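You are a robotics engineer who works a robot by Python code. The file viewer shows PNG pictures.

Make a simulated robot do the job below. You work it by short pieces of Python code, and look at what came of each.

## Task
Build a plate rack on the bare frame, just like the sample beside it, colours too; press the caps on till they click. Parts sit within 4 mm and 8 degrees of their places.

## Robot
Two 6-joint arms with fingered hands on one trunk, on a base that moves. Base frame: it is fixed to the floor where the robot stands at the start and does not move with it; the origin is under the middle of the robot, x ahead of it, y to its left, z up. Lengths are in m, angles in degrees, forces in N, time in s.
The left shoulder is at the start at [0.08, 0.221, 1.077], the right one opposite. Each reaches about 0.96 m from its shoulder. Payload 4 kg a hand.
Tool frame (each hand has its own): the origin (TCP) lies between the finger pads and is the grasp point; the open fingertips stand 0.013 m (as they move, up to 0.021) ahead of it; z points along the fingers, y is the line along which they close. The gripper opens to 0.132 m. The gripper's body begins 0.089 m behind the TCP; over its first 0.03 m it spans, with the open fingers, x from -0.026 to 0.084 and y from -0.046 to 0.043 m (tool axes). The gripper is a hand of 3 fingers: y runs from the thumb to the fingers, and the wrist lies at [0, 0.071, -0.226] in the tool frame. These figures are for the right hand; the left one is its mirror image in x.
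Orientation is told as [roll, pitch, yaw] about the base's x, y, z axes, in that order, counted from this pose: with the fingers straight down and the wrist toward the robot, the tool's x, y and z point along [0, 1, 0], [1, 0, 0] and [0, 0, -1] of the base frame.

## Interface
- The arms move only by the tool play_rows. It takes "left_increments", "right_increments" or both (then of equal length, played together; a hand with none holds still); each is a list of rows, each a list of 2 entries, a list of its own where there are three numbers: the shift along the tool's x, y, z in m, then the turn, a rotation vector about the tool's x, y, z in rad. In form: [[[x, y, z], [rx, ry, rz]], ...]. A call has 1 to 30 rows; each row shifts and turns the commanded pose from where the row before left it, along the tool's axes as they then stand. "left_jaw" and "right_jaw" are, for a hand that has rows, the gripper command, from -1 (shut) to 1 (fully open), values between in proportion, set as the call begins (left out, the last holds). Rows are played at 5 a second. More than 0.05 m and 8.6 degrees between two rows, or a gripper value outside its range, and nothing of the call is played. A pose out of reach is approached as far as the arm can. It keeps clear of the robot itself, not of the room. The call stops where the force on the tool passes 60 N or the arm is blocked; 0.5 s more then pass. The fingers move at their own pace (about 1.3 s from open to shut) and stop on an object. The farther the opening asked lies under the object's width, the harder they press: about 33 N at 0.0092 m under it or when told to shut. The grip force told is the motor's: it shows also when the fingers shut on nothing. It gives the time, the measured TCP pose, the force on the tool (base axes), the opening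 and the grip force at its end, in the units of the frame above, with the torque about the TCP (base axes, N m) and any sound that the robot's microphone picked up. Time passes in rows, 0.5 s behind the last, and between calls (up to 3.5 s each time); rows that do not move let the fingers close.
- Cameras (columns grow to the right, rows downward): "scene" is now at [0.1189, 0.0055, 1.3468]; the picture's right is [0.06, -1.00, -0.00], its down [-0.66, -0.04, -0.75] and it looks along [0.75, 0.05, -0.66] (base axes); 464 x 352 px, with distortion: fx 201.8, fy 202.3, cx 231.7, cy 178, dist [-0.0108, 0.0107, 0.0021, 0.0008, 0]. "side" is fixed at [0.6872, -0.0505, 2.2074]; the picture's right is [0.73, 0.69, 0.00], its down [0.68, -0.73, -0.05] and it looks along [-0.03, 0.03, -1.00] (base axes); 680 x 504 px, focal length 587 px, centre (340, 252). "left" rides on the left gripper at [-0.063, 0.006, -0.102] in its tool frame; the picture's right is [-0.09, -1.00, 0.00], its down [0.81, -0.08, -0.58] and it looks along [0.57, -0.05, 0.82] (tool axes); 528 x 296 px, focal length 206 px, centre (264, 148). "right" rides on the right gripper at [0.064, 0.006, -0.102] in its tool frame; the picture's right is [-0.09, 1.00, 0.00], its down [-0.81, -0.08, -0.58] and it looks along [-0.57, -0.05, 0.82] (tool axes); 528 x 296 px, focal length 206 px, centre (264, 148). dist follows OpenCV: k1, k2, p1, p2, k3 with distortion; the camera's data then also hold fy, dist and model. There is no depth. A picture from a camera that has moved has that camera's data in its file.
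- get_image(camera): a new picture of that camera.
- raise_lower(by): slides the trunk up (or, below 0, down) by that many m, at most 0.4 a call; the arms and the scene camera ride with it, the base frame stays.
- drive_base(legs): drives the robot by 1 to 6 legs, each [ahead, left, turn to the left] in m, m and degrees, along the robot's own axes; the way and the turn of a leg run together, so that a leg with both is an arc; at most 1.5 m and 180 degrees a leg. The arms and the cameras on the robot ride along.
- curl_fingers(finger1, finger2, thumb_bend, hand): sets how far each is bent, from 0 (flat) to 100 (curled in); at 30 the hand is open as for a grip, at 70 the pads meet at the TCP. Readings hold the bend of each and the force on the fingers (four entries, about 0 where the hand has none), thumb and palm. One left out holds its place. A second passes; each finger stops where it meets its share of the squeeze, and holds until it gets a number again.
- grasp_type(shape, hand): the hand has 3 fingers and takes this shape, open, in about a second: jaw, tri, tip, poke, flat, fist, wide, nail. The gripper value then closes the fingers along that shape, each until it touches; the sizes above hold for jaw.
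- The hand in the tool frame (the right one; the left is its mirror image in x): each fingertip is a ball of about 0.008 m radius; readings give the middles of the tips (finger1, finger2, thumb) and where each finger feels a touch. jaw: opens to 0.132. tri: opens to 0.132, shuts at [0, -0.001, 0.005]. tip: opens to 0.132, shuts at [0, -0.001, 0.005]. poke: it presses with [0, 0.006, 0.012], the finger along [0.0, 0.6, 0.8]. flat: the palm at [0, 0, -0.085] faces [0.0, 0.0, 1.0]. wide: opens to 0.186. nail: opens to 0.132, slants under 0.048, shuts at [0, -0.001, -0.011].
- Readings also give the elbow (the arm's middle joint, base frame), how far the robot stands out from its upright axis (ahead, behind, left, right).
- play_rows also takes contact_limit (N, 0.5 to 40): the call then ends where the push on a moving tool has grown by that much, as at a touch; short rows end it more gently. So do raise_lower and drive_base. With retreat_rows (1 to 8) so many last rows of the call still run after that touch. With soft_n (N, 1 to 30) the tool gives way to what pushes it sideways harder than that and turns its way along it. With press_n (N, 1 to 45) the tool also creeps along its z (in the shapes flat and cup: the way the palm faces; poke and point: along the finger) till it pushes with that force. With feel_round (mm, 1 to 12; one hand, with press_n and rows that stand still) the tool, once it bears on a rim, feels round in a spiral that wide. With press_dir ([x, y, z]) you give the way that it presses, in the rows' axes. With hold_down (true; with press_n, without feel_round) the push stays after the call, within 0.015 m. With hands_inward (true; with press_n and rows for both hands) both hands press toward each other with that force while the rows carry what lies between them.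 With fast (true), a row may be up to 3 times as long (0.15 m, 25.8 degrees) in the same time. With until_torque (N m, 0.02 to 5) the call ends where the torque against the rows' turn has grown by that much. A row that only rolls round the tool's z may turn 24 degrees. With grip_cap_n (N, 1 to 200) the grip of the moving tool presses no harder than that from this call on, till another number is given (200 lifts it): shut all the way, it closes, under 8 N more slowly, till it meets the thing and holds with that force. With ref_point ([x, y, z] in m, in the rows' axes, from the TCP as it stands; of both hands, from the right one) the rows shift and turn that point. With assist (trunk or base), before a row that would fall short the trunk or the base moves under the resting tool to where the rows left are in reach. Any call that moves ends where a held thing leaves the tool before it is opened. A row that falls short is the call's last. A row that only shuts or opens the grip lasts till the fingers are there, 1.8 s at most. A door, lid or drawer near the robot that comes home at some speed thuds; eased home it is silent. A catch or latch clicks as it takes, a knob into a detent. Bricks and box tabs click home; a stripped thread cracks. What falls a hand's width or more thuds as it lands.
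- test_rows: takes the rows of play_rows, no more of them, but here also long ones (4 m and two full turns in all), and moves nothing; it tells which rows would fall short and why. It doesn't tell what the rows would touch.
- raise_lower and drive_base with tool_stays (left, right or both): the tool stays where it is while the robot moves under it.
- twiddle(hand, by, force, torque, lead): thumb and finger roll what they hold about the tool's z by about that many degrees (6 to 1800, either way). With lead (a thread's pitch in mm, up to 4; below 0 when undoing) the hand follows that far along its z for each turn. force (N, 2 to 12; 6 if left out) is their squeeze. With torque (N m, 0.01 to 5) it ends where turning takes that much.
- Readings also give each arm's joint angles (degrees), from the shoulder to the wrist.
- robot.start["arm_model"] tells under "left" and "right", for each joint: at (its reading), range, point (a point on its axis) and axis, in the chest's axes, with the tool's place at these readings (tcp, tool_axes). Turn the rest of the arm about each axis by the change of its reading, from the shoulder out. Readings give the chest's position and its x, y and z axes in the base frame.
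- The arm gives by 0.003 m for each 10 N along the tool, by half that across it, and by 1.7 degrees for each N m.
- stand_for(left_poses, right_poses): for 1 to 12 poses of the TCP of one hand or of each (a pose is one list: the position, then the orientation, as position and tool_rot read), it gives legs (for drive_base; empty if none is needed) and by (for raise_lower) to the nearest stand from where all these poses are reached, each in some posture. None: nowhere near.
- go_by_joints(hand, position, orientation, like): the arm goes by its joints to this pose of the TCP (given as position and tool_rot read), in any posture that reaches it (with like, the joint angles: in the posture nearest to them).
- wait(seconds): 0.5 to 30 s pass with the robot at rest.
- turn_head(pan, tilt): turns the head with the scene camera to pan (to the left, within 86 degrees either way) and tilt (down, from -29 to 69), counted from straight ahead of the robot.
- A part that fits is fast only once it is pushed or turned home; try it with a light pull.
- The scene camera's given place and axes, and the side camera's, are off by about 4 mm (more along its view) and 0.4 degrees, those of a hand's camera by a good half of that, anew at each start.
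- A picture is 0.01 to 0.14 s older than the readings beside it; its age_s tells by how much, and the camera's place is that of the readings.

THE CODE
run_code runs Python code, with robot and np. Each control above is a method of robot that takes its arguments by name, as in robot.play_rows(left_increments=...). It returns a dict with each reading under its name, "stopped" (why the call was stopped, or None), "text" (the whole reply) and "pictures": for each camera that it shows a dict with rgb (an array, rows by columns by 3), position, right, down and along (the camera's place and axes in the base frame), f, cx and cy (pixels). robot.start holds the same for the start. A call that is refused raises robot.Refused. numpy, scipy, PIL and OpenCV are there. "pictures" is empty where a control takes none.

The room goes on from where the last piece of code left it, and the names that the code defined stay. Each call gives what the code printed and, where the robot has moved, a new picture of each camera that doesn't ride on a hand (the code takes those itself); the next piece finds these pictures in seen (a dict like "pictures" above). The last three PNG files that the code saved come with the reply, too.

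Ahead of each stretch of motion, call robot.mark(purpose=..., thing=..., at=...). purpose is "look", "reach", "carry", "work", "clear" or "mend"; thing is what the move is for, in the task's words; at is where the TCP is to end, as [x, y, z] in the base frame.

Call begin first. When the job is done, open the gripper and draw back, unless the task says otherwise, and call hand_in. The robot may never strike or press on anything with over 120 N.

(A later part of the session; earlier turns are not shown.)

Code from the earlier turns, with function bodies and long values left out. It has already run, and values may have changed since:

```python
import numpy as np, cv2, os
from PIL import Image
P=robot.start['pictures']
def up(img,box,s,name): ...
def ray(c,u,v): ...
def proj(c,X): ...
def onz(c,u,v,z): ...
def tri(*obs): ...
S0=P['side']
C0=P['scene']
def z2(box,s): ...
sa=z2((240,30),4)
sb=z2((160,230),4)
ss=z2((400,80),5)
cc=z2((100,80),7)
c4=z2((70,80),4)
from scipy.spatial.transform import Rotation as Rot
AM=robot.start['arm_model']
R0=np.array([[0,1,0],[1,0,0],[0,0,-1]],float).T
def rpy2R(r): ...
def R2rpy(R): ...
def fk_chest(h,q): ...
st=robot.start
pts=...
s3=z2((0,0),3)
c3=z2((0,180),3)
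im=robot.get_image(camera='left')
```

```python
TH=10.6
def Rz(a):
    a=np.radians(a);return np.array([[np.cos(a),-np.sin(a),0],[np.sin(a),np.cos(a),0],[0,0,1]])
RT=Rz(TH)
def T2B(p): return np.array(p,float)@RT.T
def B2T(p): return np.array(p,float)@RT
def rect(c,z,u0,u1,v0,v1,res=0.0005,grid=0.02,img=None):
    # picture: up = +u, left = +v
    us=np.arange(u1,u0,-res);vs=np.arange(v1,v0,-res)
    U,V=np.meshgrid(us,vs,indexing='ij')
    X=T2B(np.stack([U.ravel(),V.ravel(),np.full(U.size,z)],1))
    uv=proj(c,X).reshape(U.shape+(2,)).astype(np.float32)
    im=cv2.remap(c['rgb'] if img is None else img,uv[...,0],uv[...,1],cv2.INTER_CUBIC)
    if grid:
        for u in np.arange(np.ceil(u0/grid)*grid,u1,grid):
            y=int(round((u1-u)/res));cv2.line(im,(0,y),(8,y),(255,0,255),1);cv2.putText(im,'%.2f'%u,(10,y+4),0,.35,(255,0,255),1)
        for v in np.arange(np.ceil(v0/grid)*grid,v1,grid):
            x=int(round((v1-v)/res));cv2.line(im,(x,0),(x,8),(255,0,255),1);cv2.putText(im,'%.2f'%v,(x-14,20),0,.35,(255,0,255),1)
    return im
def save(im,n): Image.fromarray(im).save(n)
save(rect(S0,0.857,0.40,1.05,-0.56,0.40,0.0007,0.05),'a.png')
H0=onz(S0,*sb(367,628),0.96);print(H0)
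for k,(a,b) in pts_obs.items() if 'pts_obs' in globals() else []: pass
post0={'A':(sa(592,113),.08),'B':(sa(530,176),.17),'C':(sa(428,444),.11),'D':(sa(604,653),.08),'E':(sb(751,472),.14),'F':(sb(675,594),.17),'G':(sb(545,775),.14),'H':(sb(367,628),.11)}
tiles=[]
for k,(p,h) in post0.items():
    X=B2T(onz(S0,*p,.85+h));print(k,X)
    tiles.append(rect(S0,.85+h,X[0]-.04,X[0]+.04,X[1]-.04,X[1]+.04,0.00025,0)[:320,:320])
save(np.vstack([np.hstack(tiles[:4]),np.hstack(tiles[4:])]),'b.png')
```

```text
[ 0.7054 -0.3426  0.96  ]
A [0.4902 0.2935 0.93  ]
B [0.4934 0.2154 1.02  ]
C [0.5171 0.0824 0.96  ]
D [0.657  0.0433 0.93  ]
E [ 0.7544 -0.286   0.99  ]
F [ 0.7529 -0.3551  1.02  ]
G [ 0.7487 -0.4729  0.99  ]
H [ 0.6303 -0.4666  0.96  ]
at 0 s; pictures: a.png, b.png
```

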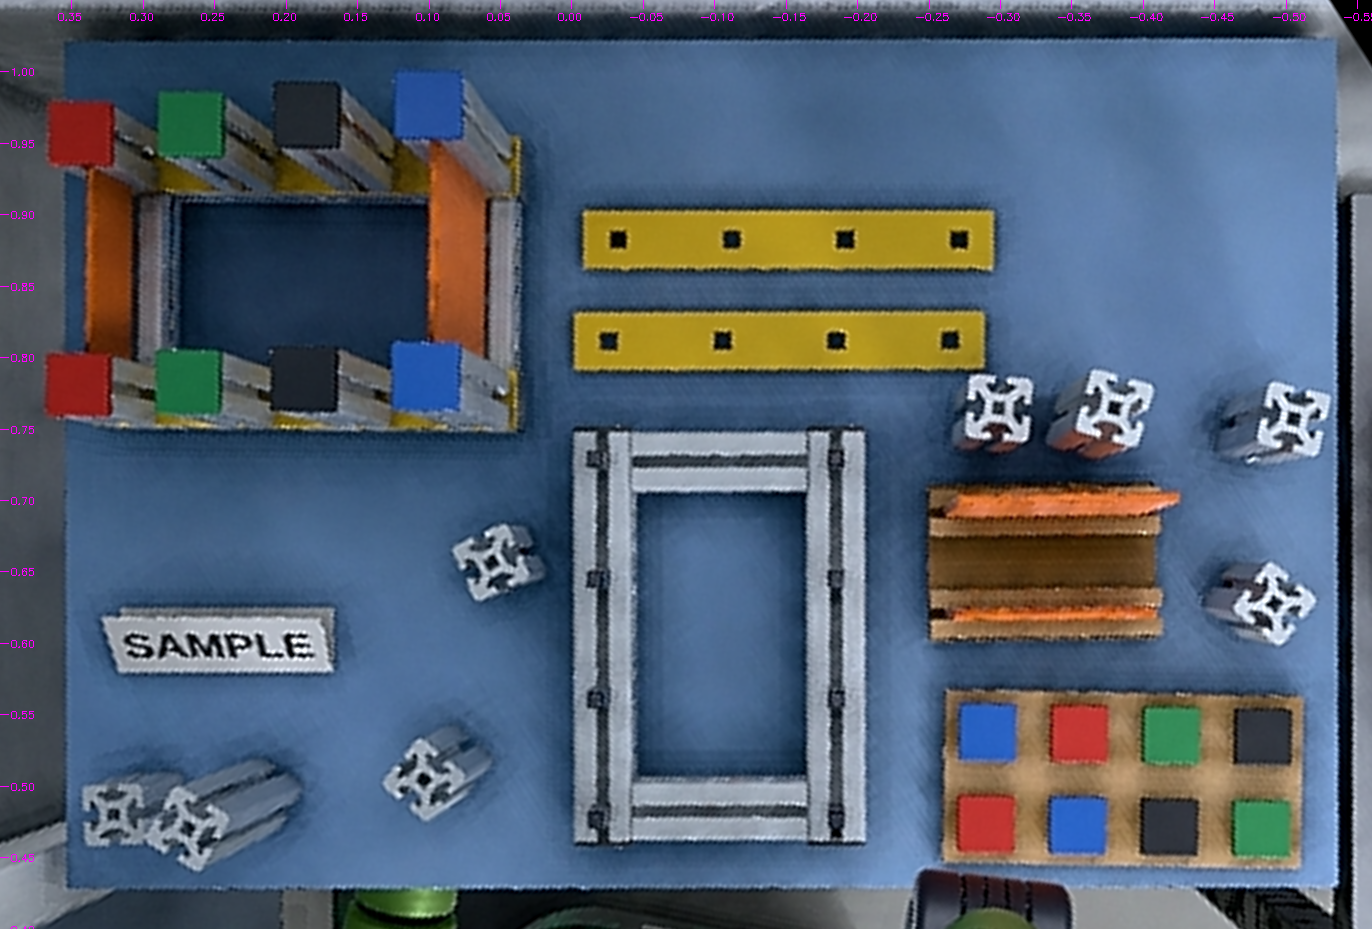

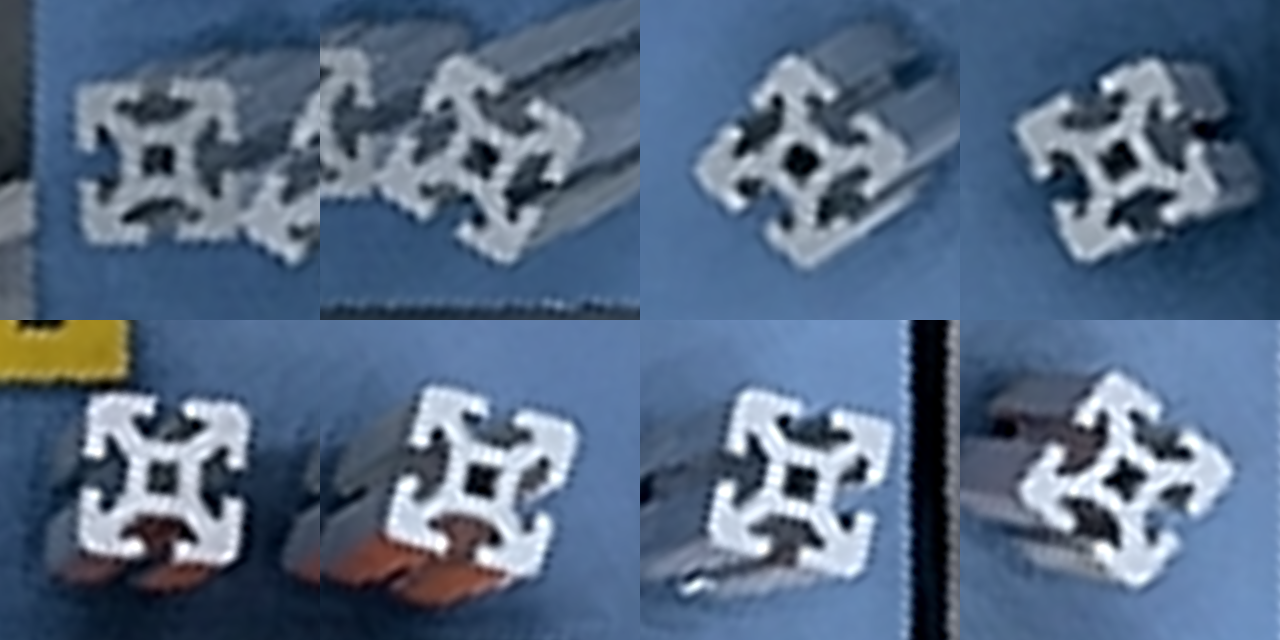

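```python
def rod(a,t):
    K=np.array([[0,-a[2],a[1]],[a[2],0,-a[0]],[-a[1],a[0],0]]);return np.eye(3)+np.sin(t)*K+(1-np.cos(t))*K@K
JI=[0,1,3,4,5,6]
MD={}
for h in AM:
    m=AM[h];MD[h]=dict(p=np.array(m['point'])[JI],a=np.array([np.array(m['axis'][i])/np.linalg.norm(m['axis'][i]) for i in JI]),q0=np.array(m['at'])[JI],rg=np.array(m['range'])[JI],tcp=np.array(m['tcp']),R=np.array(m['tool_axes']).T)
    U_,_,Vt=np.linalg.svd(MD[h]['R']);MD[h]['R']=U_@Vt
def fk6(h,q):
    m=MD[h];R=np.eye(3);t=np.zeros(3);ps=[];ax=[]
    for i in range(6):
        p=m['p'][i];ps.append(R@p+t);ax.append(R@m['a'][i])
        Ri=rod(m['a'][i],np.radians(q[i]-m['q0'][i]));t=t+R@(p-Ri@p);R=R@Ri
    return R@m['tcp']+t,R@m['R'],np.array(ps),np.array(ax)
def ik6(h,p,R,q,it=40):
    q=np.array(q,float)
    for _ in range(it):
        pp,RR,ps,ax=fk6(h,q)
        e=np.r_[p-pp,0.3*Rot.from_matrix(R@RR.T).as_rotvec()]
        if np.linalg.norm(e)<1e-4: return q,True
        J=np.vstack([np.cross(ax,pp-ps).T,0.3*ax.T])
        dq=np.degrees(np.linalg.solve(J.T@J+1e-5*np.eye(6),J.T@e))
        q=q+dq*min(1,25/np.abs(dq).max())
    return q,False
def wrap(a): return (a+180)%360-180
def margin(h,q): return float(np.min(np.minimum(q-MD[h]['rg'][:,0],MD[h]['rg'][:,1]-q)))
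def ikall(h,p,R):
    out=[]
    for s in ([0,20,80,0,-70,0],[0,20,80,0,-70,150],[0,20,80,0,-70,-150],[0,20,80,60,-70,60],[0,20,80,-60,-70,-60]):
        q,ok=ik6(h,p,R,s)
        if ok:
            q=wrap(q)
            if q[2]<0: continue
            if q[4]>0: q=wrap(q+np.array([0,0,0,180,-2*q[4],180]))
            return q
    return None
def toolT(yaw,pitch=0,roll=0): return rpy2R([roll,pitch,yaw])
STAND=np.array([0.12,-0.10])
def chestT(pT,dz,stand=None):
    s=STAND if stand is None else stand
    return np.array(pT)-np.array([s[0]+.0035,s[1],1.077+dz])
tg={'stripFar':(.882,-.152,.858),'stripNear':(.812,-.147,.858),'railL':(.605,-.025,.90),'railR':(.605,-.185,.90),
'A':(.49,.2935,.91),'B':(.4934,.2154,1.0),'C':(.517,.0824,.94),'D':(.657,.0433,.91),'E':(.7544,-.286,.97),'F':(.753,-.355,1.0),'G':(.749,-.473,.97),'H':(.63,-.4666,.94),
'L1':(.485,-.025,.96),'L4':(.725,-.025,1.1),'R1':(.485,-.185,.96),'R4':(.725,-.185,1.1),'capNL':(.475,-.29,.87),'capFR':(.537,-.48,.87),'panT':(.70,-.33,1.0),'panS':(.62,-.33,.91),'PT':(.725,-.105,1.22),'PS':(.485,-.105,1.05)}
yaws=list(range(-180,180,15))
print(' '*22,' '.join('%4d'%y for y in yaws))
for k,p in tg.items():
  for h in (['left','right'] if -.2<p[1]<0 else ['left'] if p[1]>0 else ['right']):
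    for dz in(.3,):
        row=[]
        for y in yaws:
            q=ikall(h,chestT(p,dz),toolT(y))
            row.append('   .' if q is None else '%4d'%margin(h,q))
        print('%-10s %-6s %.2f'%(k,h,dz),' '.join(row))
```

```text
-180 -165 -150 -135 -120 -105  -90  -75  -60  -45  -30  -15    0   15   30   45   60   75   90  105  120  135  150  165
stripFar   left   0.30    .    .    .    .    .    .    .    .    .    .    .    .    .    .    .    .    .    .    .    .    .    .    .    .
stripFar   right  0.30   12   -6   16   33   20    .    .    .    .    .    .    .    .    .    .    .    .    .    .    .    .    .   23   34
stripNear  left   0.30   23   41   41   31    .    .    .    .    .    .    .    .    .    .    .    .    .    .   33   43   39   20    0    3
stripNear  right  0.30   12   -6   10   28   45   38   31   25   17    .    .    .    .    .    .    .    .    .    .   24   30   37   44   30
railL      left   0.30   13   28   22   14    6   -2  -10  -18  -25  -31  -35  -35  -33  -28  -21  -13   -5    3   11   20   27   18    2   -2
railL      right  0.30   29   14   -1    1   17   31   24   16    7    0   -8  -15  -21  -26  -28  -28  -25  -20  -14   -7    0    9   17   25
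railR      left   0.30   30   25   17    9    0   -7  -14  -20  -25  -27  -28  -25  -20  -14   -7    0    8   17   24   31   16    0    0   15
railR      right  0.30   11   -4    4   19   26   19   10    2   -6  -14  -22  -28  -33  -35  -35  -31  -25  -18  -10   -1    6   15   23   26
A          left   0.30   16    9   -6    7   16   17   14    5   -3  -12  -20  -28  -35  -40  -42  -40  -36  -29  -21  -13   -4    4   12   18
B          left   0.30    1   -5    0    2    3    0   -6  -14  -22  -30  -38  -45  -53  -58  -56  -49  -41  -33  -25  -17   -9   -2    4    2
C          left   0.30    0    9   10   13    4   -3  -12  -21  -29  -36  -43  -47  -47  -43  -37  -29  -21  -13   -4    4   12   11    9    0
D          left   0.30    2   17   27   20   12    4   -4  -12  -20  -26  -31  -34  -33  -30  -25  -18  -10   -1    6   14   22   27   13   -2
E          right  0.30   -4    3   17   24   17   10    3   -4  -12  -19  -25  -29  -31  -30  -27  -22  -15   -8    0    7   14   21   23    9
F          right  0.30   -4    8   22   17   11    3   -3  -11  -18  -25  -31  -35  -35  -33  -29  -22  -15   -7    0    7   14   20   15    2
G          right  0.30    7   21   23   17    9    2   -5  -12  -19  -24  -28  -29  -27  -24  -18  -12   -4    2   10   17   24   20    6   -7
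H          right  0.30   10   24   18   11    3   -4  -13  -21  -28  -34  -38  -39  -37  -31  -24  -17   -9    0    7   15   22   17    3   -4
L1         left   0.30    7    9    7    0   -9  -17  -26  -34  -41  -48  -51  -49  -44  -37  -29  -20  -12   -4    4   10    8    6   -5    4
L1         right  0.30   15   20    7   -6    4   18   16    9    1   -6  -14  -23  -30  -38  -43  -46  -44  -39  -32  -24  -16   -7    0    8
L4         left   0.30    3   10    6    1   -4  -11  -18  -26  -33  -41  -46  -49  -46  -40  -33  -25  -17  -10   -3    1    6   10    2   -7
L4         right  0.30   15    3   -7    4   16   12    7    1   -5  -12  -20  -27  -32  -37  -38  -36  -32  -26  -19  -12   -5    1    7   12
R1         left   0.30   15    7    0   -8  -16  -24  -32  -39  -44  -45  -42  -37  -30  -22  -13   -5    2   10   16   17    4   -5    8   21
R1         right  0.30    6    2   -3    6    7   10    3   -5  -13  -21  -30  -37  -45  -50  -51  -47  -41  -33  -25  -17   -8    0    8    8
R4         left   0.30   16   12    7    1   -5  -12  -19  -26  -31  -35  -37  -35  -31  -25  -19  -11   -4    2    8   13   15    3   -7    4
R4         right  0.30    2   -7    3    9    6    1   -4  -11  -18  -26  -34  -41  -47  -49  -46  -40  -33  -25  -18  -10   -4    1    6   10
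capNL      right  0.30    0    3   13   14   16   13    3   -5  -14  -22  -29  -34  -37  -36  -33  -28  -21  -13   -4    4   14   16   14   13
capFR      right  0.30   21   27   22   13    4   -4  -12  -20  -27  -32  -34  -33  -30  -24  -17   -9   -1    7   16   25   26   14   -2    4
panT       right  0.30   -7    6   18   14    8    1   -6  -14  -22  -30  -36  -41  -43  -41  -35  -28  -21  -13   -5    2    9   15   16    4
panS       right  0.30   -6    9   23   22   15    6   -1  -10  -18  -26  -32  -36  -38  -36  -31  -24  -17   -9    0    8   16   24   21    6
PT         left   0.30    1    0   -3   -7  -12  -19  -26  -33  -41  -48  -54  -53  -48  -40  -32  -25  -18  -12   -7   -3    0    1   -4   -3
PT         right  0.30    1   -3   -3    1    0   -3   -7  -12  -19  -25  -33  -41  -48  -54  -54  -48  -41  -33  -25  -18  -12   -7   -3    0
PS         left   0.30    1   -3   -8  -15  -22  -29  -37  -45  -53  -61  -60  -52  -44  -36  -28  -21  -14   -8   -2    2    5   -3   -1    5
PS         right  0.30    1    5   -2   -2    5    1   -3   -8  -15  -22  -29  -37  -44  -52  -60  -60  -52  -44  -36  -29  -22  -15   -8   -3
at 0 s; pictures: none, as the robot has not moved
```

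```python
PA={'A':1,'B':-31,'C':-41,'D':24.3,'E':-3.6,'F':-12.6,'G':-11,'H':-41}
tg.update({'L2':(.565,-.025,.99),'L3':(.645,-.025,1.02),'R2':(.565,-.185,.99),'R3':(.645,-.185,1.02),'L4hi':(.725,-.025,1.12),'R4hi':(.725,-.185,1.12),'PTlo':(.725,-.105,1.04)})
def scan(keys,dzs,stand=None):
  for k in keys:
    p=tg[k]
    for h in (['left','right'] if -.2<p[1]<0 else ['left'] if p[1]>0 else ['right']):
        a=PA.get(k,0);s=''
        for y in (a+90,a+180,a-90):
            s+=' | %5.0f:'%wrap(y)
            for dz in dzs:
                q=ikall(h,chestT(p,dz,stand),toolT(y))
                s+='   .' if q is None else '%4d'%margin(h,q)
        print('%-10s %-6s'%(k,h),s)
scan(tg.keys(),(.25,.3,.35,.4,.45,.5))
```

```text
stripFar   left    |    90:   .   .   .   .   .   . |  -180:  24   .   .   .   .   . |   -90:   .   .   .   .   .   .
stripFar   right   |    90:   .   .   .   .   .   . |  -180:  10  12  12   .   .   . |   -90:   .   .   .   .   .   .
stripNear  left    |    90:  33  33   .   .   .   . |  -180:  20  23  28  13   .   . |   -90:   .   .   .   .   .   .
stripNear  right   |    90:  11   .   .   .   .   . |  -180:  10  12  15  18  12   . |   -90:  24  31  30   .   .   .
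railL      left    |    90:   5  11  18  24  30  37 |  -180:  11  13  15  18  20  24 |   -90: -16 -10  -4   1   8  15
railL      right   |    90: -20 -14  -8  -1   7  18 |  -180:  24  29  33  36  41  46 |   -90:  17  24  30  37  44  51
railR      left    |    90:  18  24  31  38  45  52 |  -180:  24  30  34  38  42  48 |   -90: -20 -14  -8   0   7  20
railR      right   |    90: -15 -10  -4   1   8  15 |  -180:   9  11  14  16  19  22 |   -90:   4  10  17  23  29  36
A          left    |    91: -26 -21 -15  -8  -2   5 |  -179:  10  16  22  30  35  39 |   -89:   6  13  20  27  33  40
B          left    |    59: -44 -41 -36 -30 -23 -16 |   149:  -4   4   9  15  22  30 |  -121:  -1   3   8  14  21  29
C          left    |    49: -32 -27 -21 -15  -8  -1 |   139:   5  10  16  23  31  40 |  -131:   3  11  18  25  32  39
D          left    |   114:  13  19  26  32  39  46 |  -156:  22  26  29  33  37  42 |   -66: -22 -17 -11  -4   2  10
E          right   |    86:  -7  -2   2   8  14  22 |   176:  -1   0   0   0   1   2 |   -94:   0   4  10  15  22  29
F          right   |    77: -10  -6  -1   3   9  16 |   167:   0   0   1   2   3   4 |  -103:  -1   2   7  13  19  25
G          right   |    79:   0   4  10  15  22  29 |   169:  -3  -3  -3  -2  -1  -1 |  -101:  -4   0   5  11  17  25
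H          right   |    49: -19 -15  -9  -3   2   9 |   139:  11  13  16  18  21  24 |  -131:   3   9  15  21  28  34
L1         left    |    90:  -3   4  11  18  25  31 |  -180:   2   7  13  20  27  32 |   -90: -30 -26 -20 -14  -7  -1
L1         right   |    90: -36 -32 -26 -20 -13  -6 |  -180:   7  15  22  29  36  43 |   -90:   8  16  23  31  38  45
L4         left    |    90:  -7  -3   0   5  10  16 |  -180:   1   3   4   6   7   9 |   -90: -21 -18 -14 -10  -5   0
L4         right   |    90: -22 -19 -15 -11  -5   0 |  -180:  11  15  17  19  22  25 |   -90:   3   7  11  16  22  28
R1         left    |    90:   9  16  24  31  38  46 |  -180:   7  15  22  29  36  43 |   -90: -37 -32 -26 -20 -13  -5
R1         right   |    90: -29 -25 -19 -13  -7   0 |  -180:   2   6  12  19  27  30 |   -90:  -3   3  10  17  24  30
R4         left    |    90:   3   8  12  17  23  29 |  -180:  11  16  18  20  23  26 |   -90: -22 -19 -15 -10  -5   1
R4         right   |    90: -21 -18 -14 -10  -5   0 |  -180:   1   2   3   5   6   8 |   -90:  -8  -4   0   4   9  15
capNL      right   |    90: -11  -4   1   8  14  21 |  -180:   0   0   1   3   4   6 |   -90:  -3   3   9  16  22  28
capFR      right   |    90:  10  16  23  30  36  43 |  -180:  18  21  24  27  31  36 |   -90: -18 -12  -6   0   6  14
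panT       right   |    90:  -9  -5   0   4  10  16 |  -180:  -7  -7  -6  -6  -6  -6 |   -90: -10  -6  -1   3   9  15
panS       right   |    90:  -6   0   5  11  17  24 |  -180:  -6  -6  -6  -6  -6  -5 |   -90:  -7  -1   3   9  16  23
PT         left    |    90:  -9  -7  -3   0   4   9 |  -180:  -2   1   6   8  10  12 |   -90: -27 -26 -23 -21 -17 -13
PT         right   |    90: -27 -25 -23 -21 -17 -13 |  -180:  -3   1   6   8   9  11 |   -90: -10  -7  -4   0   3   8
PS         left    |    90:  -9  -2   5  12  20  27 |  -180:  -6   1  10  16  22  28 |   -90: -38 -37 -34 -29 -23 -17
PS         right   |    90: -38 -36 -33 -29 -23 -17 |  -180:  -6   1  10  15  21  27 |   -90: -10  -3   4  12  19  26
L2         left    |    90:  -6   0   6  12  19  25 |  -180:   7  10  13  16  18  21 |   -90: -26 -22 -18 -12  -6   0
L2         right   |    90: -32 -27 -22 -17 -10  -3 |  -180:   9  16  23  30  36  40 |   -90:   5  11  18  25  32  38
L3         left    |    90:  -6   0   4  10  16  22 |  -180:   4   6   8  10  12  14 |   -90: -23 -19 -14  -9  -4   1
L3         right   |    90: -26 -22 -18 -12  -6   0 |  -180:  12  18  23  26  29  33 |   -90:   5  10  16  22  28  35
R2         left    |    90:   6  12  19  26  32  39 |  -180:   9  16  23  30  37  41 |   -90: -32 -27 -22 -17 -10  -3
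R2         right   |    90: -26 -22 -17 -11  -5   0 |  -180:   6   9  12  14  17  19 |   -90:  -6   0   5  11  18  24
R3         left    |    90:   5  11  17  23  29  36 |  -180:  12  18  24  27  30  34 |   -90: -26 -22 -17 -12  -6   1
R3         right   |    90: -22 -19 -14  -9  -3   2 |  -180:   3   5   7   9  11  13 |   -90:  -6  -1   3   9  15  21
L4hi       left    |    90:  -9  -5  -1   3   8  13 |  -180:   1   2   4   5   6   8 |   -90: -22 -19 -16 -12  -7  -2
L4hi       right   |    90: -23 -21 -17 -13  -8  -2 |  -180:   9  14  16  18  21  23 |   -90:   1   5   9  14  20  25
R4hi       left    |    90:   2   6  10  15  21  26 |  -180:   9  14  17  19  22  24 |   -90: -23 -20 -17 -12  -7  -1
R4hi       right   |    90: -22 -19 -16 -12  -7  -2 |  -180:   0   2   3   4   5   7 |   -90:  -9  -6  -2   2   7  13
PTlo       left    |    90:   2   7  12  17  23  29 |  -180:  10  11  13  16  18  20 |   -90: -19 -15 -11  -6   0   6
PTlo       right   |    90: -19 -15 -11  -6   0   6 |  -180:   9  11  12  15  17  19 |   -90:   1   6  11  16  22  28
at 0 s; pictures: none, as the robot has not moved
```

```python
def ikneg(h,p,R):
    # posture with last joint negative, wrist bent down
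    for s in ([0,20,60,-30,-70,-120],[0,20,40,0,-40,-160],[0,0,80,-40,-100,-90]):
        q,ok=ik6(h,p,R,s)
        if ok:
            q=wrap(q)
            if q[2]<0: continue
            if q[4]>0: q=wrap(q+np.array([0,0,0,180,-2*q[4],180]))
            if q[5]>60:q[5]-=360
            return q
ops=[('left','sFar',(.882,-.152,.858),180,.33),('left','sNear',(.812,-.147,.858),180,.33),('left','sNear.43',(.812,-.147,.858),180,.43),
('left','railLhi',(.605,-.025,.96),-90,.5),('left','railRhi',(.605,-.185,.96),-90,.5),('left','railR',(.605,-.185,.895),-90,.5),
('left','A',(.49,.2935,.91),-89,.5),('left','B',(.4934,.2154,1.0),-121,.5),('left','C',(.517,.0824,.94),-131,.5),('left','D',(.657,.0433,.91),-66,.5),('left','D',(.657,.0433,.91),-156,.5),
('left','L1hi',(.485,-.025,1.02),-90,.5),('left','R1hi',(.485,-.185,1.02),-90,.5),('left','R1hi180',(.485,-.185,1.02),180,.5),('left','L1hi180',(.485,-.025,1.02),180,.5),('left','L2hi',(.565,-.025,1.05),-90,.5),('left','L4hi',(.725,-.025,1.11),-90,.5),
('left','panT',(.70,-.33,1.0),180,.5),('left','panS',(.62,-.33,.91),180,.5),('left','PThi',(.725,-.105,1.23),180,.5),('left','PTlo',(.725,-.105,1.04),180,.5),('left','PShi',(.485,-.105,1.05),180,.5),
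('right','E',(.754,-.286,.97),-94,.5),('right','F',(.753,-.355,1.0),-103,.5),('right','G',(.749,-.473,.97),-101,.5),('right','H',(.63,-.467,.94),-131,.5),
('right','R4hi',(.725,-.185,1.11),-90,.5),('right','L3',(.645,-.025,1.02),-90,.5),('right','L4',(.725,-.025,1.07),-90,.5),('right','capFR',(.537,-.483,.87),-90,.5),('right','capNR',(.475,-.483,.87),-90,.5)]
stands=[(.12,-.12),(.12,-.15),(.12,-.18),(.12,-.21),(.09,-.15),(.09,-.18),(.09,-.21)]
print(stands)
for h,k,p,y,dz in ops:
    s=''
    for sd in stands:
        q=ikneg(h,chestT(p,dz,sd),toolT(y))
        if q is None: s+='       .   '
        else:
            mm=np.minimum(q-MD[h]['rg'][:,0],MD[h]['rg'][:,1]-q);s+='  %5.0f(j%d)'%(mm.min(),JI[mm.argmin()]+1)
    print('%-6s%-9s%5d'%(h,k,y),s)
```

```text
[(0.12, -0.12), (0.12, -0.15), (0.12, -0.18), (0.12, -0.21), (0.09, -0.15), (0.09, -0.18), (0.09, -0.21)]
left  sFar       180        .          .        20(j7)     15(j7)       .          .          .   
left  sNear      180      23(j7)     20(j7)     16(j7)     12(j7)     20(j7)     16(j7)     12(j7)
left  sNear.43   180        .        13(j4)     26(j7)     20(j7)       .          .          .   
left  railLhi    -90       8(j6)      9(j6)     11(j6)     14(j6)     11(j6)     13(j6)     15(j6)
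left  railRhi    -90       5(j6)      4(j6)      4(j6)      5(j6)      8(j6)      8(j6)      8(j6)
left  railR      -90      19(j6)     16(j6)     15(j6)     15(j6)     22(j6)     20(j6)     19(j6)
left  A          -89      42(j6)     45(j6)     48(j6)     51(j6)     44(j6)     47(j6)     49(j6)
left  B         -121      30(j4)     31(j4)     30(j7)     24(j7)     34(j4)     32(j7)     27(j7)
left  C         -131      42(j6)     41(j4)     41(j4)     41(j4)     45(j4)     45(j4)     45(j4)
left  D          -66      12(j6)     13(j6)     14(j6)     16(j6)     16(j6)     17(j6)     19(j6)
left  D         -156      39(j7)     34(j7)     29(j7)     24(j7)     34(j7)     29(j7)     24(j7)
left  L1hi       -90      -8(j6)     -5(j6)     -2(j6)      1(j6)     -3(j6)     -1(j6)      2(j6)
left  R1hi       -90     -15(j6)    -14(j6)    -14(j6)    -12(j6)    -12(j6)    -11(j6)    -10(j6)
left  R1hi180    180      36(j6)     36(j4)     33(j4)     30(j4)     39(j7)     35(j7)     32(j7)
left  L1hi180    180      25(j7)     18(j7)     11(j7)      3(j7)     15(j7)      9(j7)      1(j7)
left  L2hi       -90      -7(j6)     -4(j6)     -2(j6)      1(j6)     -3(j6)     -1(j6)      2(j6)
left  L4hi       -90      -1(j6)      0(j6)      1(j6)      3(j6)      3(j6)      4(j6)      6(j6)
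left  panT       180      36(j4)     46(j7)     42(j7)     38(j7)     35(j4)     42(j7)     38(j7)
left  panS       180      31(j4)     43(j4)     52(j4)     51(j7)     33(j4)     44(j4)     50(j7)
left  PThi       180      11(j7)      8(j7)      5(j7)      3(j7)      8(j7)      5(j7)      2(j7)
left  PTlo       180      19(j7)     15(j7)     11(j7)      7(j7)     14(j7)     11(j7)      7(j7)
left  PShi       180      27(j4)     24(j4)     22(j4)     20(j4)     27(j7)     23(j7)     18(j7)
right E          -94    -100(j7)    -97(j7)    -95(j7)    -93(j7)   -101(j7)    -99(j7)    -97(j7)
right F         -103     -94(j7)    -92(j7)    -89(j7)    -86(j7)    -94(j7)    -91(j7)    -89(j7)
right G         -101    -111(j7)   -108(j7)   -105(j7)   -102(j7)   -111(j7)   -108(j7)   -104(j7)
right H         -131     -86(j7)    -83(j7)    -80(j7)    -76(j7)    -83(j7)    -79(j7)    -76(j7)
right R4hi       -90     -78(j7)    -76(j7)    -74(j7)    -73(j7)    -79(j7)    -77(j7)    -75(j7)
right L3         -90     -70(j7)    -69(j7)    -67(j7)    -66(j7)    -72(j7)    -71(j7)    -70(j7)
right L4         -90     -73(j7)    -72(j7)    -71(j7)    -71(j7)    -76(j7)    -76(j7)    -76(j7)
right capFR      -90      15(j6)   -128(j7)   -124(j7)   -121(j7)   -127(j7)   -123(j7)   -120(j7)
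right capNR      -90      11(j6)     14(j6)   -128(j7)   -124(j7)     15(j6)   -126(j7)   -122(j7)
at 0 s; pictures: none, as the robot has not moved
```

```python
def ikn(h,p,R):
    for s in ([0,20,60,0,-70,120],[0,20,60,0,-70,-120],[0,20,40,0,-40,160],[0,20,40,0,-40,-160],[0,0,80,0,-100,0]):
        q,ok=ik6(h,p,R,s)
        if ok:
            q=wrap(q)
            if q[2]<0: continue
            if q[4]>0: q=wrap(q+np.array([0,0,0,180,-2*q[4],180]))
            return q
def tiltT(yaw,t): # turn about own closing axis
    return toolT(yaw)@Rot.from_euler('y',t,degrees=True).as_matrix()
print(tiltT(-90,10)[:,2])
for sd in [(.115,-.18)]:
  for h,k,p,y,dz in ops:
    q=ikn(h,chestT(p,dz if dz!=.33 else .31,sd),toolT(y))
    q2=ikn(h,chestT(p,dz,sd),tiltT(y,12))
    print('%-6s%-9s%5d'%(h,k,y),None if q is None else (np.round(q),round(margin(h,q))),None if q2 is None else round(margin(h,q2)))
```

```text
[ 0.1736  0.     -0.9848]
left  sFar       180 (array([ -17.,   51.,   29.,  -16.,  -42., -154.]), 18) 9
left  sNear      180 (array([ -19.,   32.,   63.,  -14.,  -57., -157.]), 15) 11
left  sNear.43   180 (array([ -19.,   41.,   25.,  -24.,  -31., -144.]), 23) 11
left  railLhi    -90 (array([ -18.,    8.,   84.,  -39., -103.,  -77.]), 12) 19
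left  railRhi    -90 (array([ -36.,   20.,   67.,  -34., -110.,  -59.]), 5) 9
left  railR      -90 (array([-36.,  24.,  50., -32., -99., -52.]), 16) 19
left  A          -89 (array([  32.,   -4.,   90.,  -37.,  -67., -112.]), 48) 52
left  B         -121 (array([  24.,  -15.,  114.,  -24.,  -67., -142.]), 30) 26
left  C         -131 (array([  -2.,  -16.,  105.,  -33.,  -66., -121.]), 42) 38
left  D          -66 (array([  -7.,   20.,   58.,  -34., -100.,  -58.]), 15) 19
left  D         -156 (array([  -4.,    3.,   81.,  -23.,  -50., -143.]), 29) 21
left  L1hi       -90 (array([ -25.,   -9.,  113.,  -40., -117.,  -79.]), -2) 6
left  R1hi       -90 (array([ -46.,    5.,   97.,  -35., -128.,  -60.]), -13) -9
left  R1hi180    180 (array([ -46.,  -10.,  114.,  -28.,  -75., -134.]), 33) 30
left  L1hi180    180 (array([ -17.,  -24.,  124.,  -12.,  -63., -161.]), 11) 0
left  L2hi       -90 (array([ -20.,    3.,  105.,  -42., -117.,  -87.]), -2) 6
left  L4hi       -90 (array([ -14.,   28.,   80.,  -43., -113.,  -91.]), 2) 8
left  panT       180 (array([ -41.,   32.,   55.,  -29.,  -58., -130.]), 42) 40
left  panS       180 (array([ -46.,   24.,   53.,  -36.,  -53., -117.]), 51) 52
left  PThi       180 (array([ -18.,   26.,  105.,  -11.,  -93., -167.]), 5) 9
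left  PTlo       180 (array([ -18.,   16.,   87.,  -12.,  -65., -161.]), 11) 8
left  PShi       180 (array([ -34.,  -17.,  125.,  -22.,  -74., -147.]), 22) 20
right E          -94 (array([ -5.,  30.,  54.,  40., -80.,  92.]), 35) 42
right F         -103 (array([  2.,  26.,  65.,  39., -84.,  99.]), 31) 38
right G         -101 (array([ 15.,  30.,  53.,  40., -87.,  83.]), 28) 33
right H         -131 (array([ 17.,   4.,  86.,  38., -75., 108.]), 40) 51
right R4hi       -90 (array([-15.,  28.,  80.,  38., -94., 113.]), 21) 27
right L3         -90 (array([-34.,  26.,  68.,  34., -72., 120.]), 43) 50
right L4         -90 (array([-30.,  39.,  54.,  35., -74., 116.]), 41) 46
right capFR      -90 (array([ 24.,   1.,  77.,  36., -96.,  64.]), 19) 25
right capNR      -90 (array([ 29.,  -7.,  86.,  35., -99.,  60.]), 16) 22
at 0 s; pictures: none, as the robot has not moved
```

```python
from scipy.spatial.transform import Slerp
from scipy.ndimage import uniform_filter1d
ST=dict(robot.start); LOG=[]
def upd(r,show=None):
    for k,v in r.items():
        if k not in('pictures',): ST[k]=v
    LOG.append({k:v for k,v in r.items() if k!='pictures'})
    if r.get('stopped'): print('STOPPED:',r['stopped'])
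    for ln in r['text'].split('\n'):
        if any(w in ln.lower() for w in('sound','click','thud','short','note','felt','sank')): print('  >',ln)
    if show: rep(show)
    return r
def pose(h): return np.array(ST[h+'_position'],float),rpy2R(ST[h+'_tool_rot'])
def poseT(h):
    p,R=pose(h);return B2T(p),RT.T@R
def rep(h):
    p,R=poseT(h)
    print(h,'T',np.round(p,4),'rpy',np.round(R2rpy(R),1),'F',np.round(B2T(ST[h+'_ft_force']),1),'M',np.round(B2T(ST[h+'_moment']),2),'w',ST[h+'_grip_width'],'gf',ST[h+'_finger_force'],'q',np.round(np.array(ST[h+'_joint angles'])[JI]),'t',ST['time_s'])
def path(poses,dl=0.04,da=7.5,blend=1.5,ease=2.0):
    # poses: list of (p,R); gives the sampled poses after the first
    cs=[0.]
    for (p0,Ra),(p1,Rb) in zip(poses[:-1],poses[1:]):
        cs.append(cs[-1]+max(np.linalg.norm(np.array(p1)-p0)/dl,np.degrees(Rot.from_matrix(Rb@Ra.T).magnitude())/da,1e-3))
    cs=np.array(cs);L=cs[-1];N=max(int(L*20),20);s=np.linspace(0,L,N+1)
    Pp=np.stack([np.interp(s,cs,[p[0][i] for p in poses]) for i in range(3)],1)
    Q=Slerp(cs,Rot.from_matrix(np.array([p[1] for p in poses])))(s).as_quat()
    for i in range(1,len(Q)):
        if Q[i]@Q[i-1]<0:Q[i]*=-1
    X=np.hstack([Pp,Q]);w=min(int(blend*N/L/2),N//2)
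    if w>0 and len(poses)>2:
        Xe=np.vstack([2*X[0]-X[w:0:-1],X,2*X[-1]-X[-2:-w-2:-1]]);X=uniform_filter1d(Xe,2*w+1,axis=0)[w:-w]
    n=int(np.ceil(L+ease)) if L>0.3 else 1
    t=np.arange(n)+.5;v=np.minimum(1,np.minimum(t,n-t)/max(ease,1e-3));ss=np.cumsum(v)/v.sum()*L
    out=[]
    for a in ss:
        x=np.array([np.interp(a,s,X[:,i]) for i in range(7)]);out.append((x[:3],Rot.from_quat(x[3:]).as_matrix()))
    return out
def incs(p,R,ps):
    rows=[]
    for p1,R1 in ps:
        rows.append([(R.T@(p1-p)).tolist(),Rot.from_matrix(R.T@R1).as_rotvec().tolist()]);p,R=p1,R1
    return rows
# obstacles in table frame: name:(centre u,v, half u, half v, z0, z1, angle)
OB={'top':(.729,-.089,.30,.447,.76,.85,0),'wall':(0.3,.68,1.5,.30,0,2.5,0),'handle':(.28,.36,.07,.035,.90,.95,0),'window':(1.33,0,.30,1.5,0,2.5,0),
'shelf':(.735,-.089,.30,.447,0,.24,0),'sample':(.857,.18,.102,.145,.85,1.08,0),'sign':(.605,.235,.025,.08,.85,.90,0),
'frame':(.605,-.105,.145,.10,.85,.896,0),'holder':(.657,-.33,.055,.082,.85,.885,0),'panT':(.695,-.33,.006,.072,.85,1.022,0),'panS':(.622,-.33,.006,.072,.85,.932,0),'board':(.507,-.385,.062,.126,.85,.872,0),'table2':(.7,-.95,.4,.39,0,1.0,0)}
PH={'A':.08,'B':.17,'C':.11,'D':.08,'E':.14,'F':.17,'G':.14,'H':.11}
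for k,(p,h) in post0.items():
    X=B2T(onz(S0,*p,.85+h));OB[k]=(X[0],X[1],.02,.02,.85,.85+h,PA[k])
for i in range(4):
    OB['pL%d'%(i+1)]=(.485+.08*i,-.025,.005,.005,.89,.936,0);OB['pR%d'%(i+1)]=(.485+.08*i,-.185,.005,.005,.89,.936,0)
def boxd(X,b):
    q=(X[:,:2]-np.array(b[:2]))@Rz(b[6])[:2,:2]
    d=np.stack([np.abs(q[:,0])-b[2],np.abs(q[:,1])-b[3],np.abs(X[:,2]-(b[4]+b[5])/2)-(b[5]-b[4])/2],1)
    return np.linalg.norm(np.maximum(d,0),axis=1)+np.minimum(d.max(1),0)
def handsph(h,w):
    sx=1 if h=='right' else -1;S=[];ty=w/2+.008
    for x,sg in((.012,1),(-.012,1),(0,-1)):
        for y,z,r in((ty,.005,.008),(ty+.004,-.01,.010),(ty*.8+.016,-.028,.012),(ty*.6+.024,-.048,.014),(ty*.3+.026,-.07,.014),(.033,-.09,.014)):
            S.append((x,sg*y,z,r))
    S+=[(0,0,-.12,.045),(0,.02,-.16,.05),(0,.071,-.226,.07),(sx*.064,.006,-.108,.022),(sx*.04,0,-.125,.025)]
    return np.array(S)
def chest(): return np.array(ST['chest position'],float),np.array(ST['chest axes'],float).T
def armsph(h,q,C=None):
    c,Ca=C or chest();p,R,ps,_=fk6(h,q);ps=ps@Ca.T+c;S=[]
    for a,b,r in((1,2,.05),(2,4,.05)):
        for t in np.linspace(0,1,7):S.append(np.r_[ps[a]*(1-t)+ps[b]*t,r])
    S+=[np.r_[ps[2],.078],np.r_[ps[3],.05],np.r_[ps[4],.07]]
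    return np.array(S)
def check(h,ps,w=None,held=None,skip=(),C=None,q=None,verbose=True):
    c,Ca=C or chest();q=np.array(ST[h+'_joint angles'])[JI] if q is None else q
    w=ST[h+'_grip_width'] if w is None else w
    Hs=handsph(h,w);best={};mm=(999,0,0);dq=0
    o='right' if h=='left' else 'left';oq=np.array(ST[o+'_joint angles'])[JI]
    op,oR,_,_=fk6(o,oq);op=Ca@op+c;oR=Ca@oR;oh=handsph(o,ST[o+'_grip_width'])
    OS=np.vstack([armsph(o,oq,(c,Ca)),np.c_[oh[:,:3]@oR.T+op,oh[:,3]]])
    for i,(p,R) in enumerate(ps):
        q1,ok=ik6(h,Ca.T@(p-c),Ca.T@R,q)
        if not ok: print('  IK fails at row',i)
        dq=max(dq,np.abs(q1-q).max());q=q1
        m=np.minimum(q-MD[h]['rg'][:,0],MD[h]['rg'][:,1]-q)
        if m.min()<mm[0]:mm=(round(m.min(),1),'j%d'%(JI[m.argmin()]+1),i)
        parts={'arm':armsph(h,q,(c,Ca)),'hand':np.c_[Hs[:,:3]@R.T+p,Hs[:,3]]}
        if held is not None: parts['held']=np.c_[held[:,:3]@R.T+p,held[:,3]]
        for pn,S in parts.items():
            X=B2T(S[:,:3])
            for k,b in OB.items():
                if k in skip: continue
                d=(boxd(X,b)-S[:,3]).min()
                if d<best.get((pn,k),(9,))[0]:best[(pn,k)]=(d,i)
            d=(np.linalg.norm(S[:,None,:3]-OS[None,:,:3],axis=2)-S[:,None,3]-OS[None,:,3]).min()
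            if d<best.get((pn,'otherarm'),(9,))[0]:best[(pn,'otherarm')]=(d,i)
    if verbose: print('rows',len(ps),'joint margin',mm,'max dq %.0f'%dq,'q end',np.round(q),'| clear:',', '.join('%s-%s %.0fmm@%d'%(k[0],k[1],v[0]*1e3,v[1]) for k,v in sorted(best.items(),key=lambda x:x[1][0])[:6]))
    return q
def play(h,ps,jaw=None,show=True,**kw):
    r=None
    for i in range(0,len(ps),30):
        p,R=pose(h) if i==0 else ps[i-1]
        a={h+'_increments':incs(p,R,ps[i:i+30])}
        if jaw is not None and i==0:a[h+'_jaw']=jaw
        r=upd(robot.play_rows(**a,**kw))
        if r['stopped']:break
    if show:rep(h)
    return r
WR=np.array([0,.071,-.226])
def bywrist(W,rpy):
    R=rpy2R(rpy);return np.array(W)-R@WR,R
p,R=pose('left');print(p+R@WR)
out1=path([pose('left'),bywrist((.53,.221,.68),(0,-52,0)),bywrist((.40,.221,.665),(0,-38,0)),bywrist((.25,.221,.69),(0,-26,0))],blend=3)
q=check('left',out1,skip=());print(out1[-1][0])
c,Ca=chest()
for dz in(.1,.2,.3,.4):check('left',[(out1[-1][0]+[0,0,dz],out1[-1][1])],C=(c+[0,0,dz],Ca),q=q)
print(robot.test_rows(left_increments=incs(*pose('left'),out1))['text'])
```

```text
[0.582  0.2215 0.7325]
rows 14 joint margin (np.float64(13.2), 'j6', 13) max dq 5 q end [   0.  -33.  120.    0. -102.   -0.] | clear: hand-top -37mm@0, arm-top -37mm@0, hand-sign 60mm@0, arm-sign 61mm@0, hand-D 68mm@0, arm-wall 68mm@13
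[0.2853 0.221  0.4557]
rows 1 joint margin (np.float64(13.2), 'j6', 0) max dq 0 q end [   0.  -33.  120.    0. -102.   -0.] | clear: arm-wall 68mm@0, hand-top 73mm@0, arm-top 73mm@0, arm-handle 116mm@0, hand-handle 119mm@0, hand-B 123mm@0
rows 1 joint margin (np.float64(13.2), 'j6', 0) max dq 0 q end [   0.  -33.  120.    0. -102.   -0.] | clear: hand-top 57mm@0, arm-wall 68mm@0, arm-top 78mm@0, arm-handle 84mm@0, hand-handle 84mm@0, hand-B 113mm@0
rows 1 joint margin (np.float64(13.2), 'j6', 0) max dq 0 q end [   0.  -33.  120.    0. -102.   -0.] | clear: hand-top 30mm@0, arm-wall 68mm@0, arm-handle 89mm@0, hand-handle 89mm@0, hand-B 93mm@0, arm-B 113mm@0
rows 1 joint margin (np.float64(13.2), 'j6', 0) max dq 0 q end [   0.  -33.  120.    0. -102.   -0.] | clear: hand-top 43mm@0, arm-wall 68mm@0, hand-B 80mm@0, hand-handle 106mm@0, hand-C 111mm@0, arm-B 126mm@0
every row is in reach
left fingertips at the last pose, as now bent (base frame): [[0.352, 0.208, 0.484], [0.352, 0.232, 0.484], [0.218, 0.219, 0.419]]
at 0 s; pictures: scene, side
```

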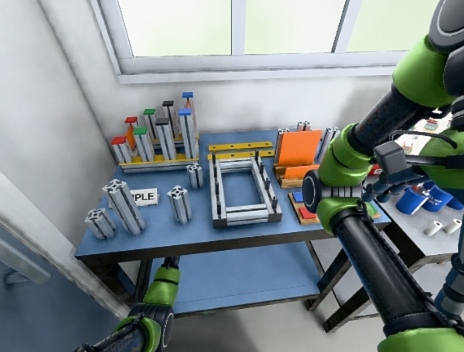

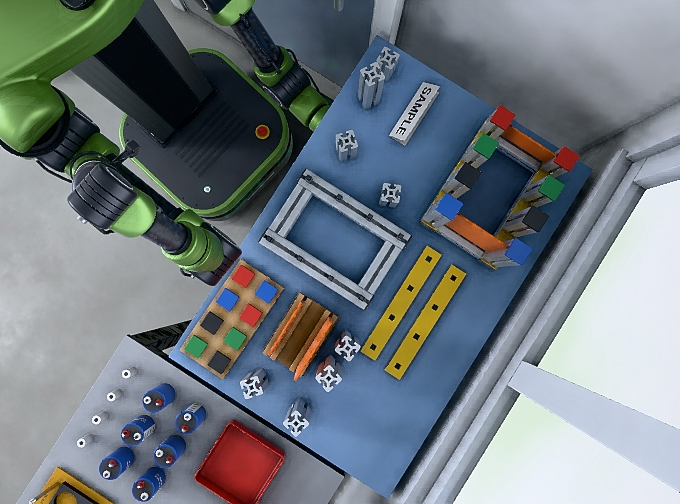

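```python
def jawv(w): return float(np.clip(w/0.132*2-1,-1,1))
robot.mark(purpose='reach',thing='yellow strip',at=T2B((.812,-.147,.86)).tolist())
r=play('left',out1,jaw=jawv(.06))
print(r['text'])
```

```text
left T [0.3204 0.1615 0.4551] rpy [  0.1 -26.1 -10.7] F [ 1.4 -0.5  1.2] M [0.02 0.03 0.03] w 0.06 gf 0.1 q [  -1.  -33.  121.    0. -101.    1.] t 3.4
time_s: 3.4
left_position: [0.2852, 0.2177, 0.4551]
left_tool_rot: [0.1, -26.1, -0.1]
left_ft_force: [1.5, -0.2, 1.2]
left_moment: [0.01, 0.03, 0.03]
left_grip_width: 0.06
left_finger_force: 0.1
left_shape: jaw
left_bend: [52.0, 52.0, 52.0]
left_finger forces: [0.0, 0.0, 0.0, 0.0, 0.0, 0.0]
left_fingertips: [[-0.0115, 0.0385, 0.0047], [0.0119, 0.0375, 0.0051], [-0.0009, -0.0384, 0.0045]]
left_joint angles: [-1.1, -33.0, 0.0, 120.6, 0.2, -101.4, 1.1]
left_elbow: [-0.0915, 0.2249, 0.74]
right_position: [0.2726, -0.2022, 1.122]
right_tool_rot: [0.0, 0.2, 0.0]
right_ft_force: [0.1, -0.2, -0.1]
right_moment: [0.03, 0.02, -0.02]
right_grip_width: 0.1318
right_finger_force: 0.1
right_shape: jaw
right_bend: [30.0, 30.0, 30.0]
right_finger forces: [0.0, 0.1, 0.0, 0.0, 0.1, 0.0]
right_fingertips: [[0.0123, 0.0739, 0.0057], [-0.0114, 0.0737, 0.0052], [-0.0006, -0.0742, 0.0039]]
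right_joint angles: [-3.9, 75.8, 0.0, 129.1, -2.8, 115.1, 1.8]
right_elbow: [0.451, -0.1944, 1.0227]
left joints allow a turn about the tool's z of: [180.0, -30.0]
trunk travel left (down, up): [-0.329, 0.511]
robot x, y, heading: [0.0003, 0.0025, 0.2]
stands out: [0.524, 0.29, 0.294, 0.297]
chest position: [0.0012, 0.001, 1.0757]
chest axes: [[1.0, 0.0, -0.0016], [0.0, 1.0, -0.0001], [0.0016, 0.0001, 1.0]]
head pan, tilt: [3.7, 41.3]
at 3 s; pictures: scene, side
```

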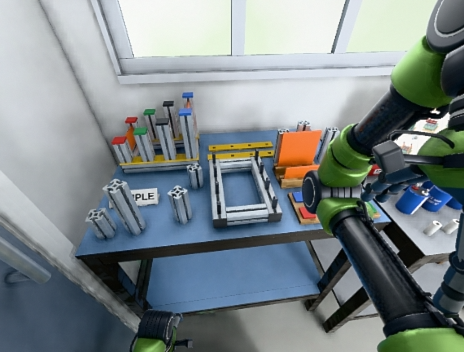

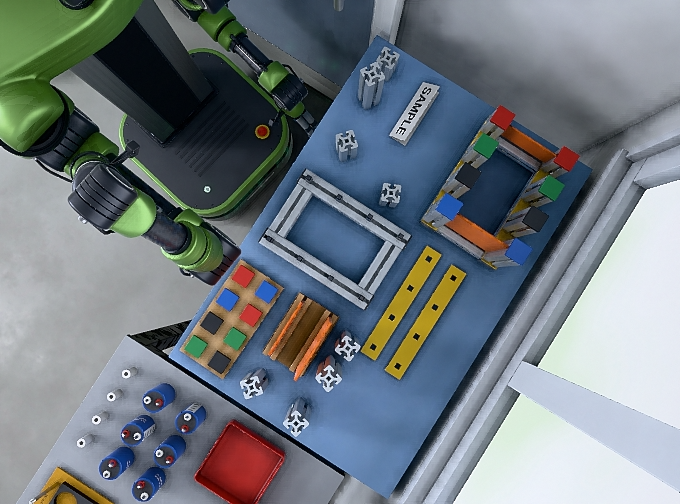

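```python
PICS=[('scene',C0),('side',S0)]
def snap(cam):
    c=robot.get_image(camera=cam)['pictures'][cam]
    c=dict(c);c['cam']=cam;c['t']=ST['time_s']
    if cam in('left','right'):c['tool']=pose(cam);c['w']=ST[cam+'_grip_width'];c['tips']=np.array(ST[cam+'_fingertips'])
    PICS.append((cam,c));return c
r=upd(robot.raise_lower(by=0.4),'left')
print(ST['chest position'],ST['trunk travel left (down, up)'])
C1=snap('scene');L1=snap('left')
up(L1['rgb'],(0,0,528,296),2,'a.png');up(C1['rgb'],(100,130,400,330),4,'b.png')
```

```text
left T [0.3221 0.1617 0.8539] rpy [  0.1 -26.1 -10.7] F [ 0.2 -0.2 -0.1] M [0.02 0.01 0.01] w 0.06 gf 0.1 q [  -1.  -33.  121.    0. -101.    1.] t 8.8
[0.0026, 0.0008, 1.4759] [-0.729, 0.111]
at 9 s; pictures: scene, side, a.png, b.png
```

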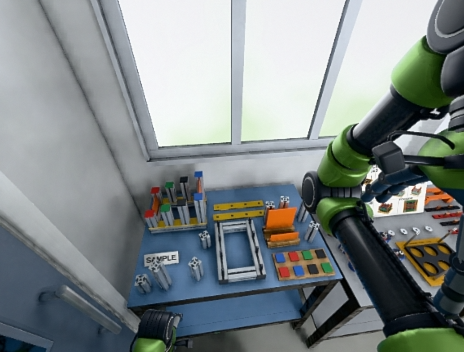

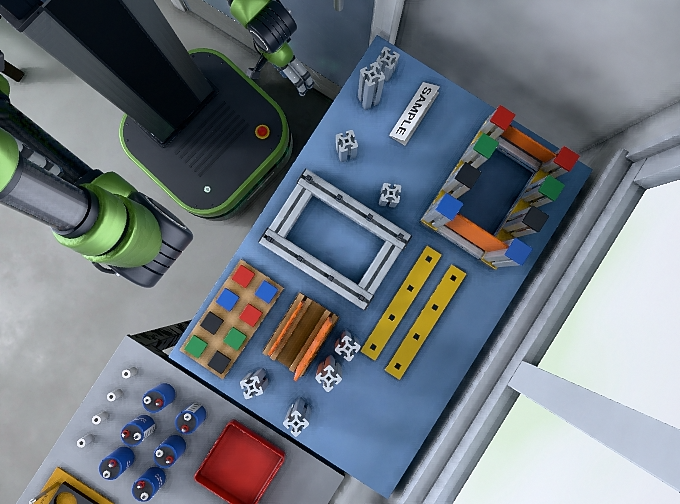

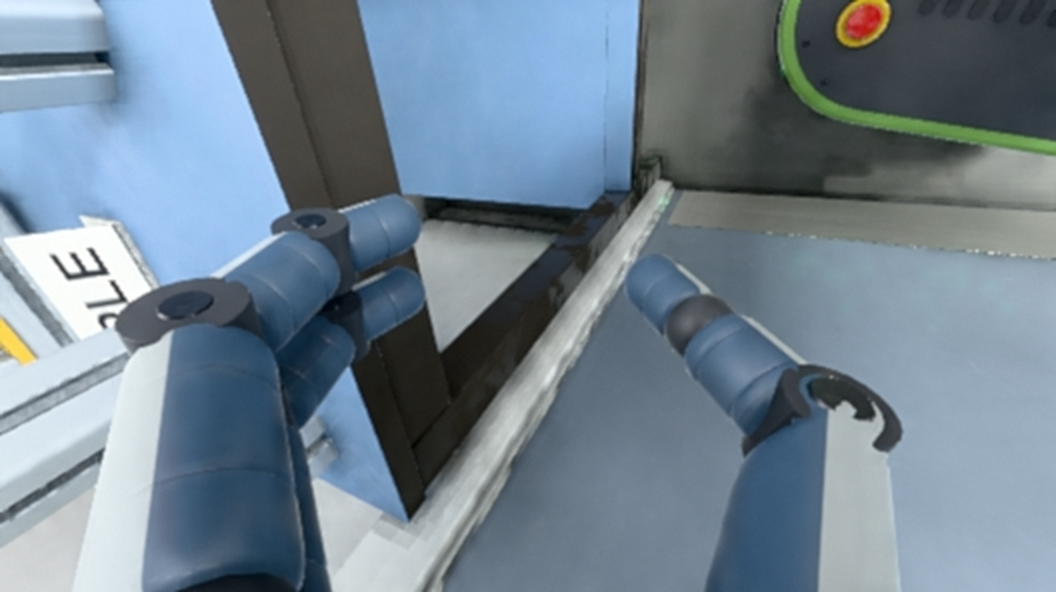

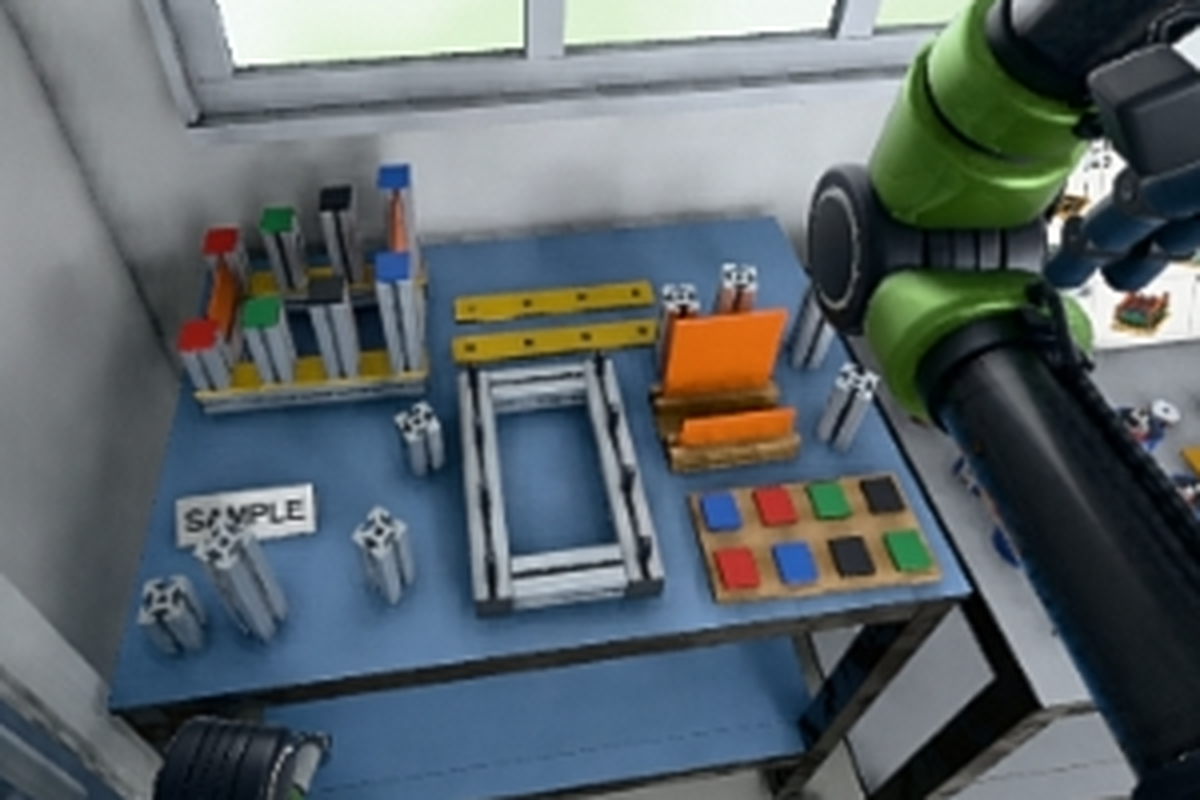

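```python
def camtool(c):
    p,R=c['tool'];d=dict(c)
    d['position']=R.T@(c['position']-p)
    for k in('right','down','along'):d[k]=R.T@c[k]
    return d
def onplane(c,u,v,ax,val):
    o,d=ray(c,u,v);return o+d*(val-o[ax])/d[ax]
Lt=camtool(L1);print(Lt['position'],Lt['right'],Lt['down'],Lt['along'])
print('tips proj',proj(Lt,L1['tips'])*2+1)
for n,(x,y,pl) in {'f mid .06':(185,305,-.024),'f mid outer':(117,325,-.024),'f dist .06':(310,222,-.022),'f dist outer':(271,228,-.022),'f mid .132':(152,314,-.024),'f dist .132':(208,224,-.022),'th mid .06':(838,392,-.012),'th mid outer':(902,435,-.012),'th mid .132':(842,395,-.012),'f prox outer low':(75,590,-.022),'f prox inner low':(305,570,-.012),'th prox outer':(900,590,-.010),'th prox inner':(707,590,0)}.items():
    print(n,onplane(Lt,x/2-.5,y/2-.5,0,pl))
```

```text
[-0.0633  0.006  -0.1041] [-0.0916 -0.9958  0.0008] [ 0.8143 -0.0753 -0.5755] [ 0.5731 -0.0521  0.8179]
tips proj [[398.488  216.3826]
 [408.6405 284.4404]
 [654.1993 269.8832]]
f mid .06 [-0.024   0.0519 -0.0565]
f mid outer [-0.024   0.0572 -0.0616]
f dist .06 [-0.022   0.0488 -0.0237]
f dist outer [-0.022   0.0548 -0.0277]
f mid .132 [-0.024   0.0547 -0.0589]
f dist .132 [-0.022   0.0668 -0.0282]
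th mid .06 [-0.012  -0.0545 -0.0533]
th mid outer [-0.012  -0.0598 -0.062 ]
th mid .132 [-0.012  -0.0548 -0.054 ]
f prox outer low [-0.022   0.0386 -0.0907]
f prox inner low [-0.012   0.0254 -0.0849]
th prox outer [-0.01   -0.044  -0.0837]
th prox inner [ 0.     -0.0245 -0.0808]
at 9 s; pictures: none, as the robot has not moved
```

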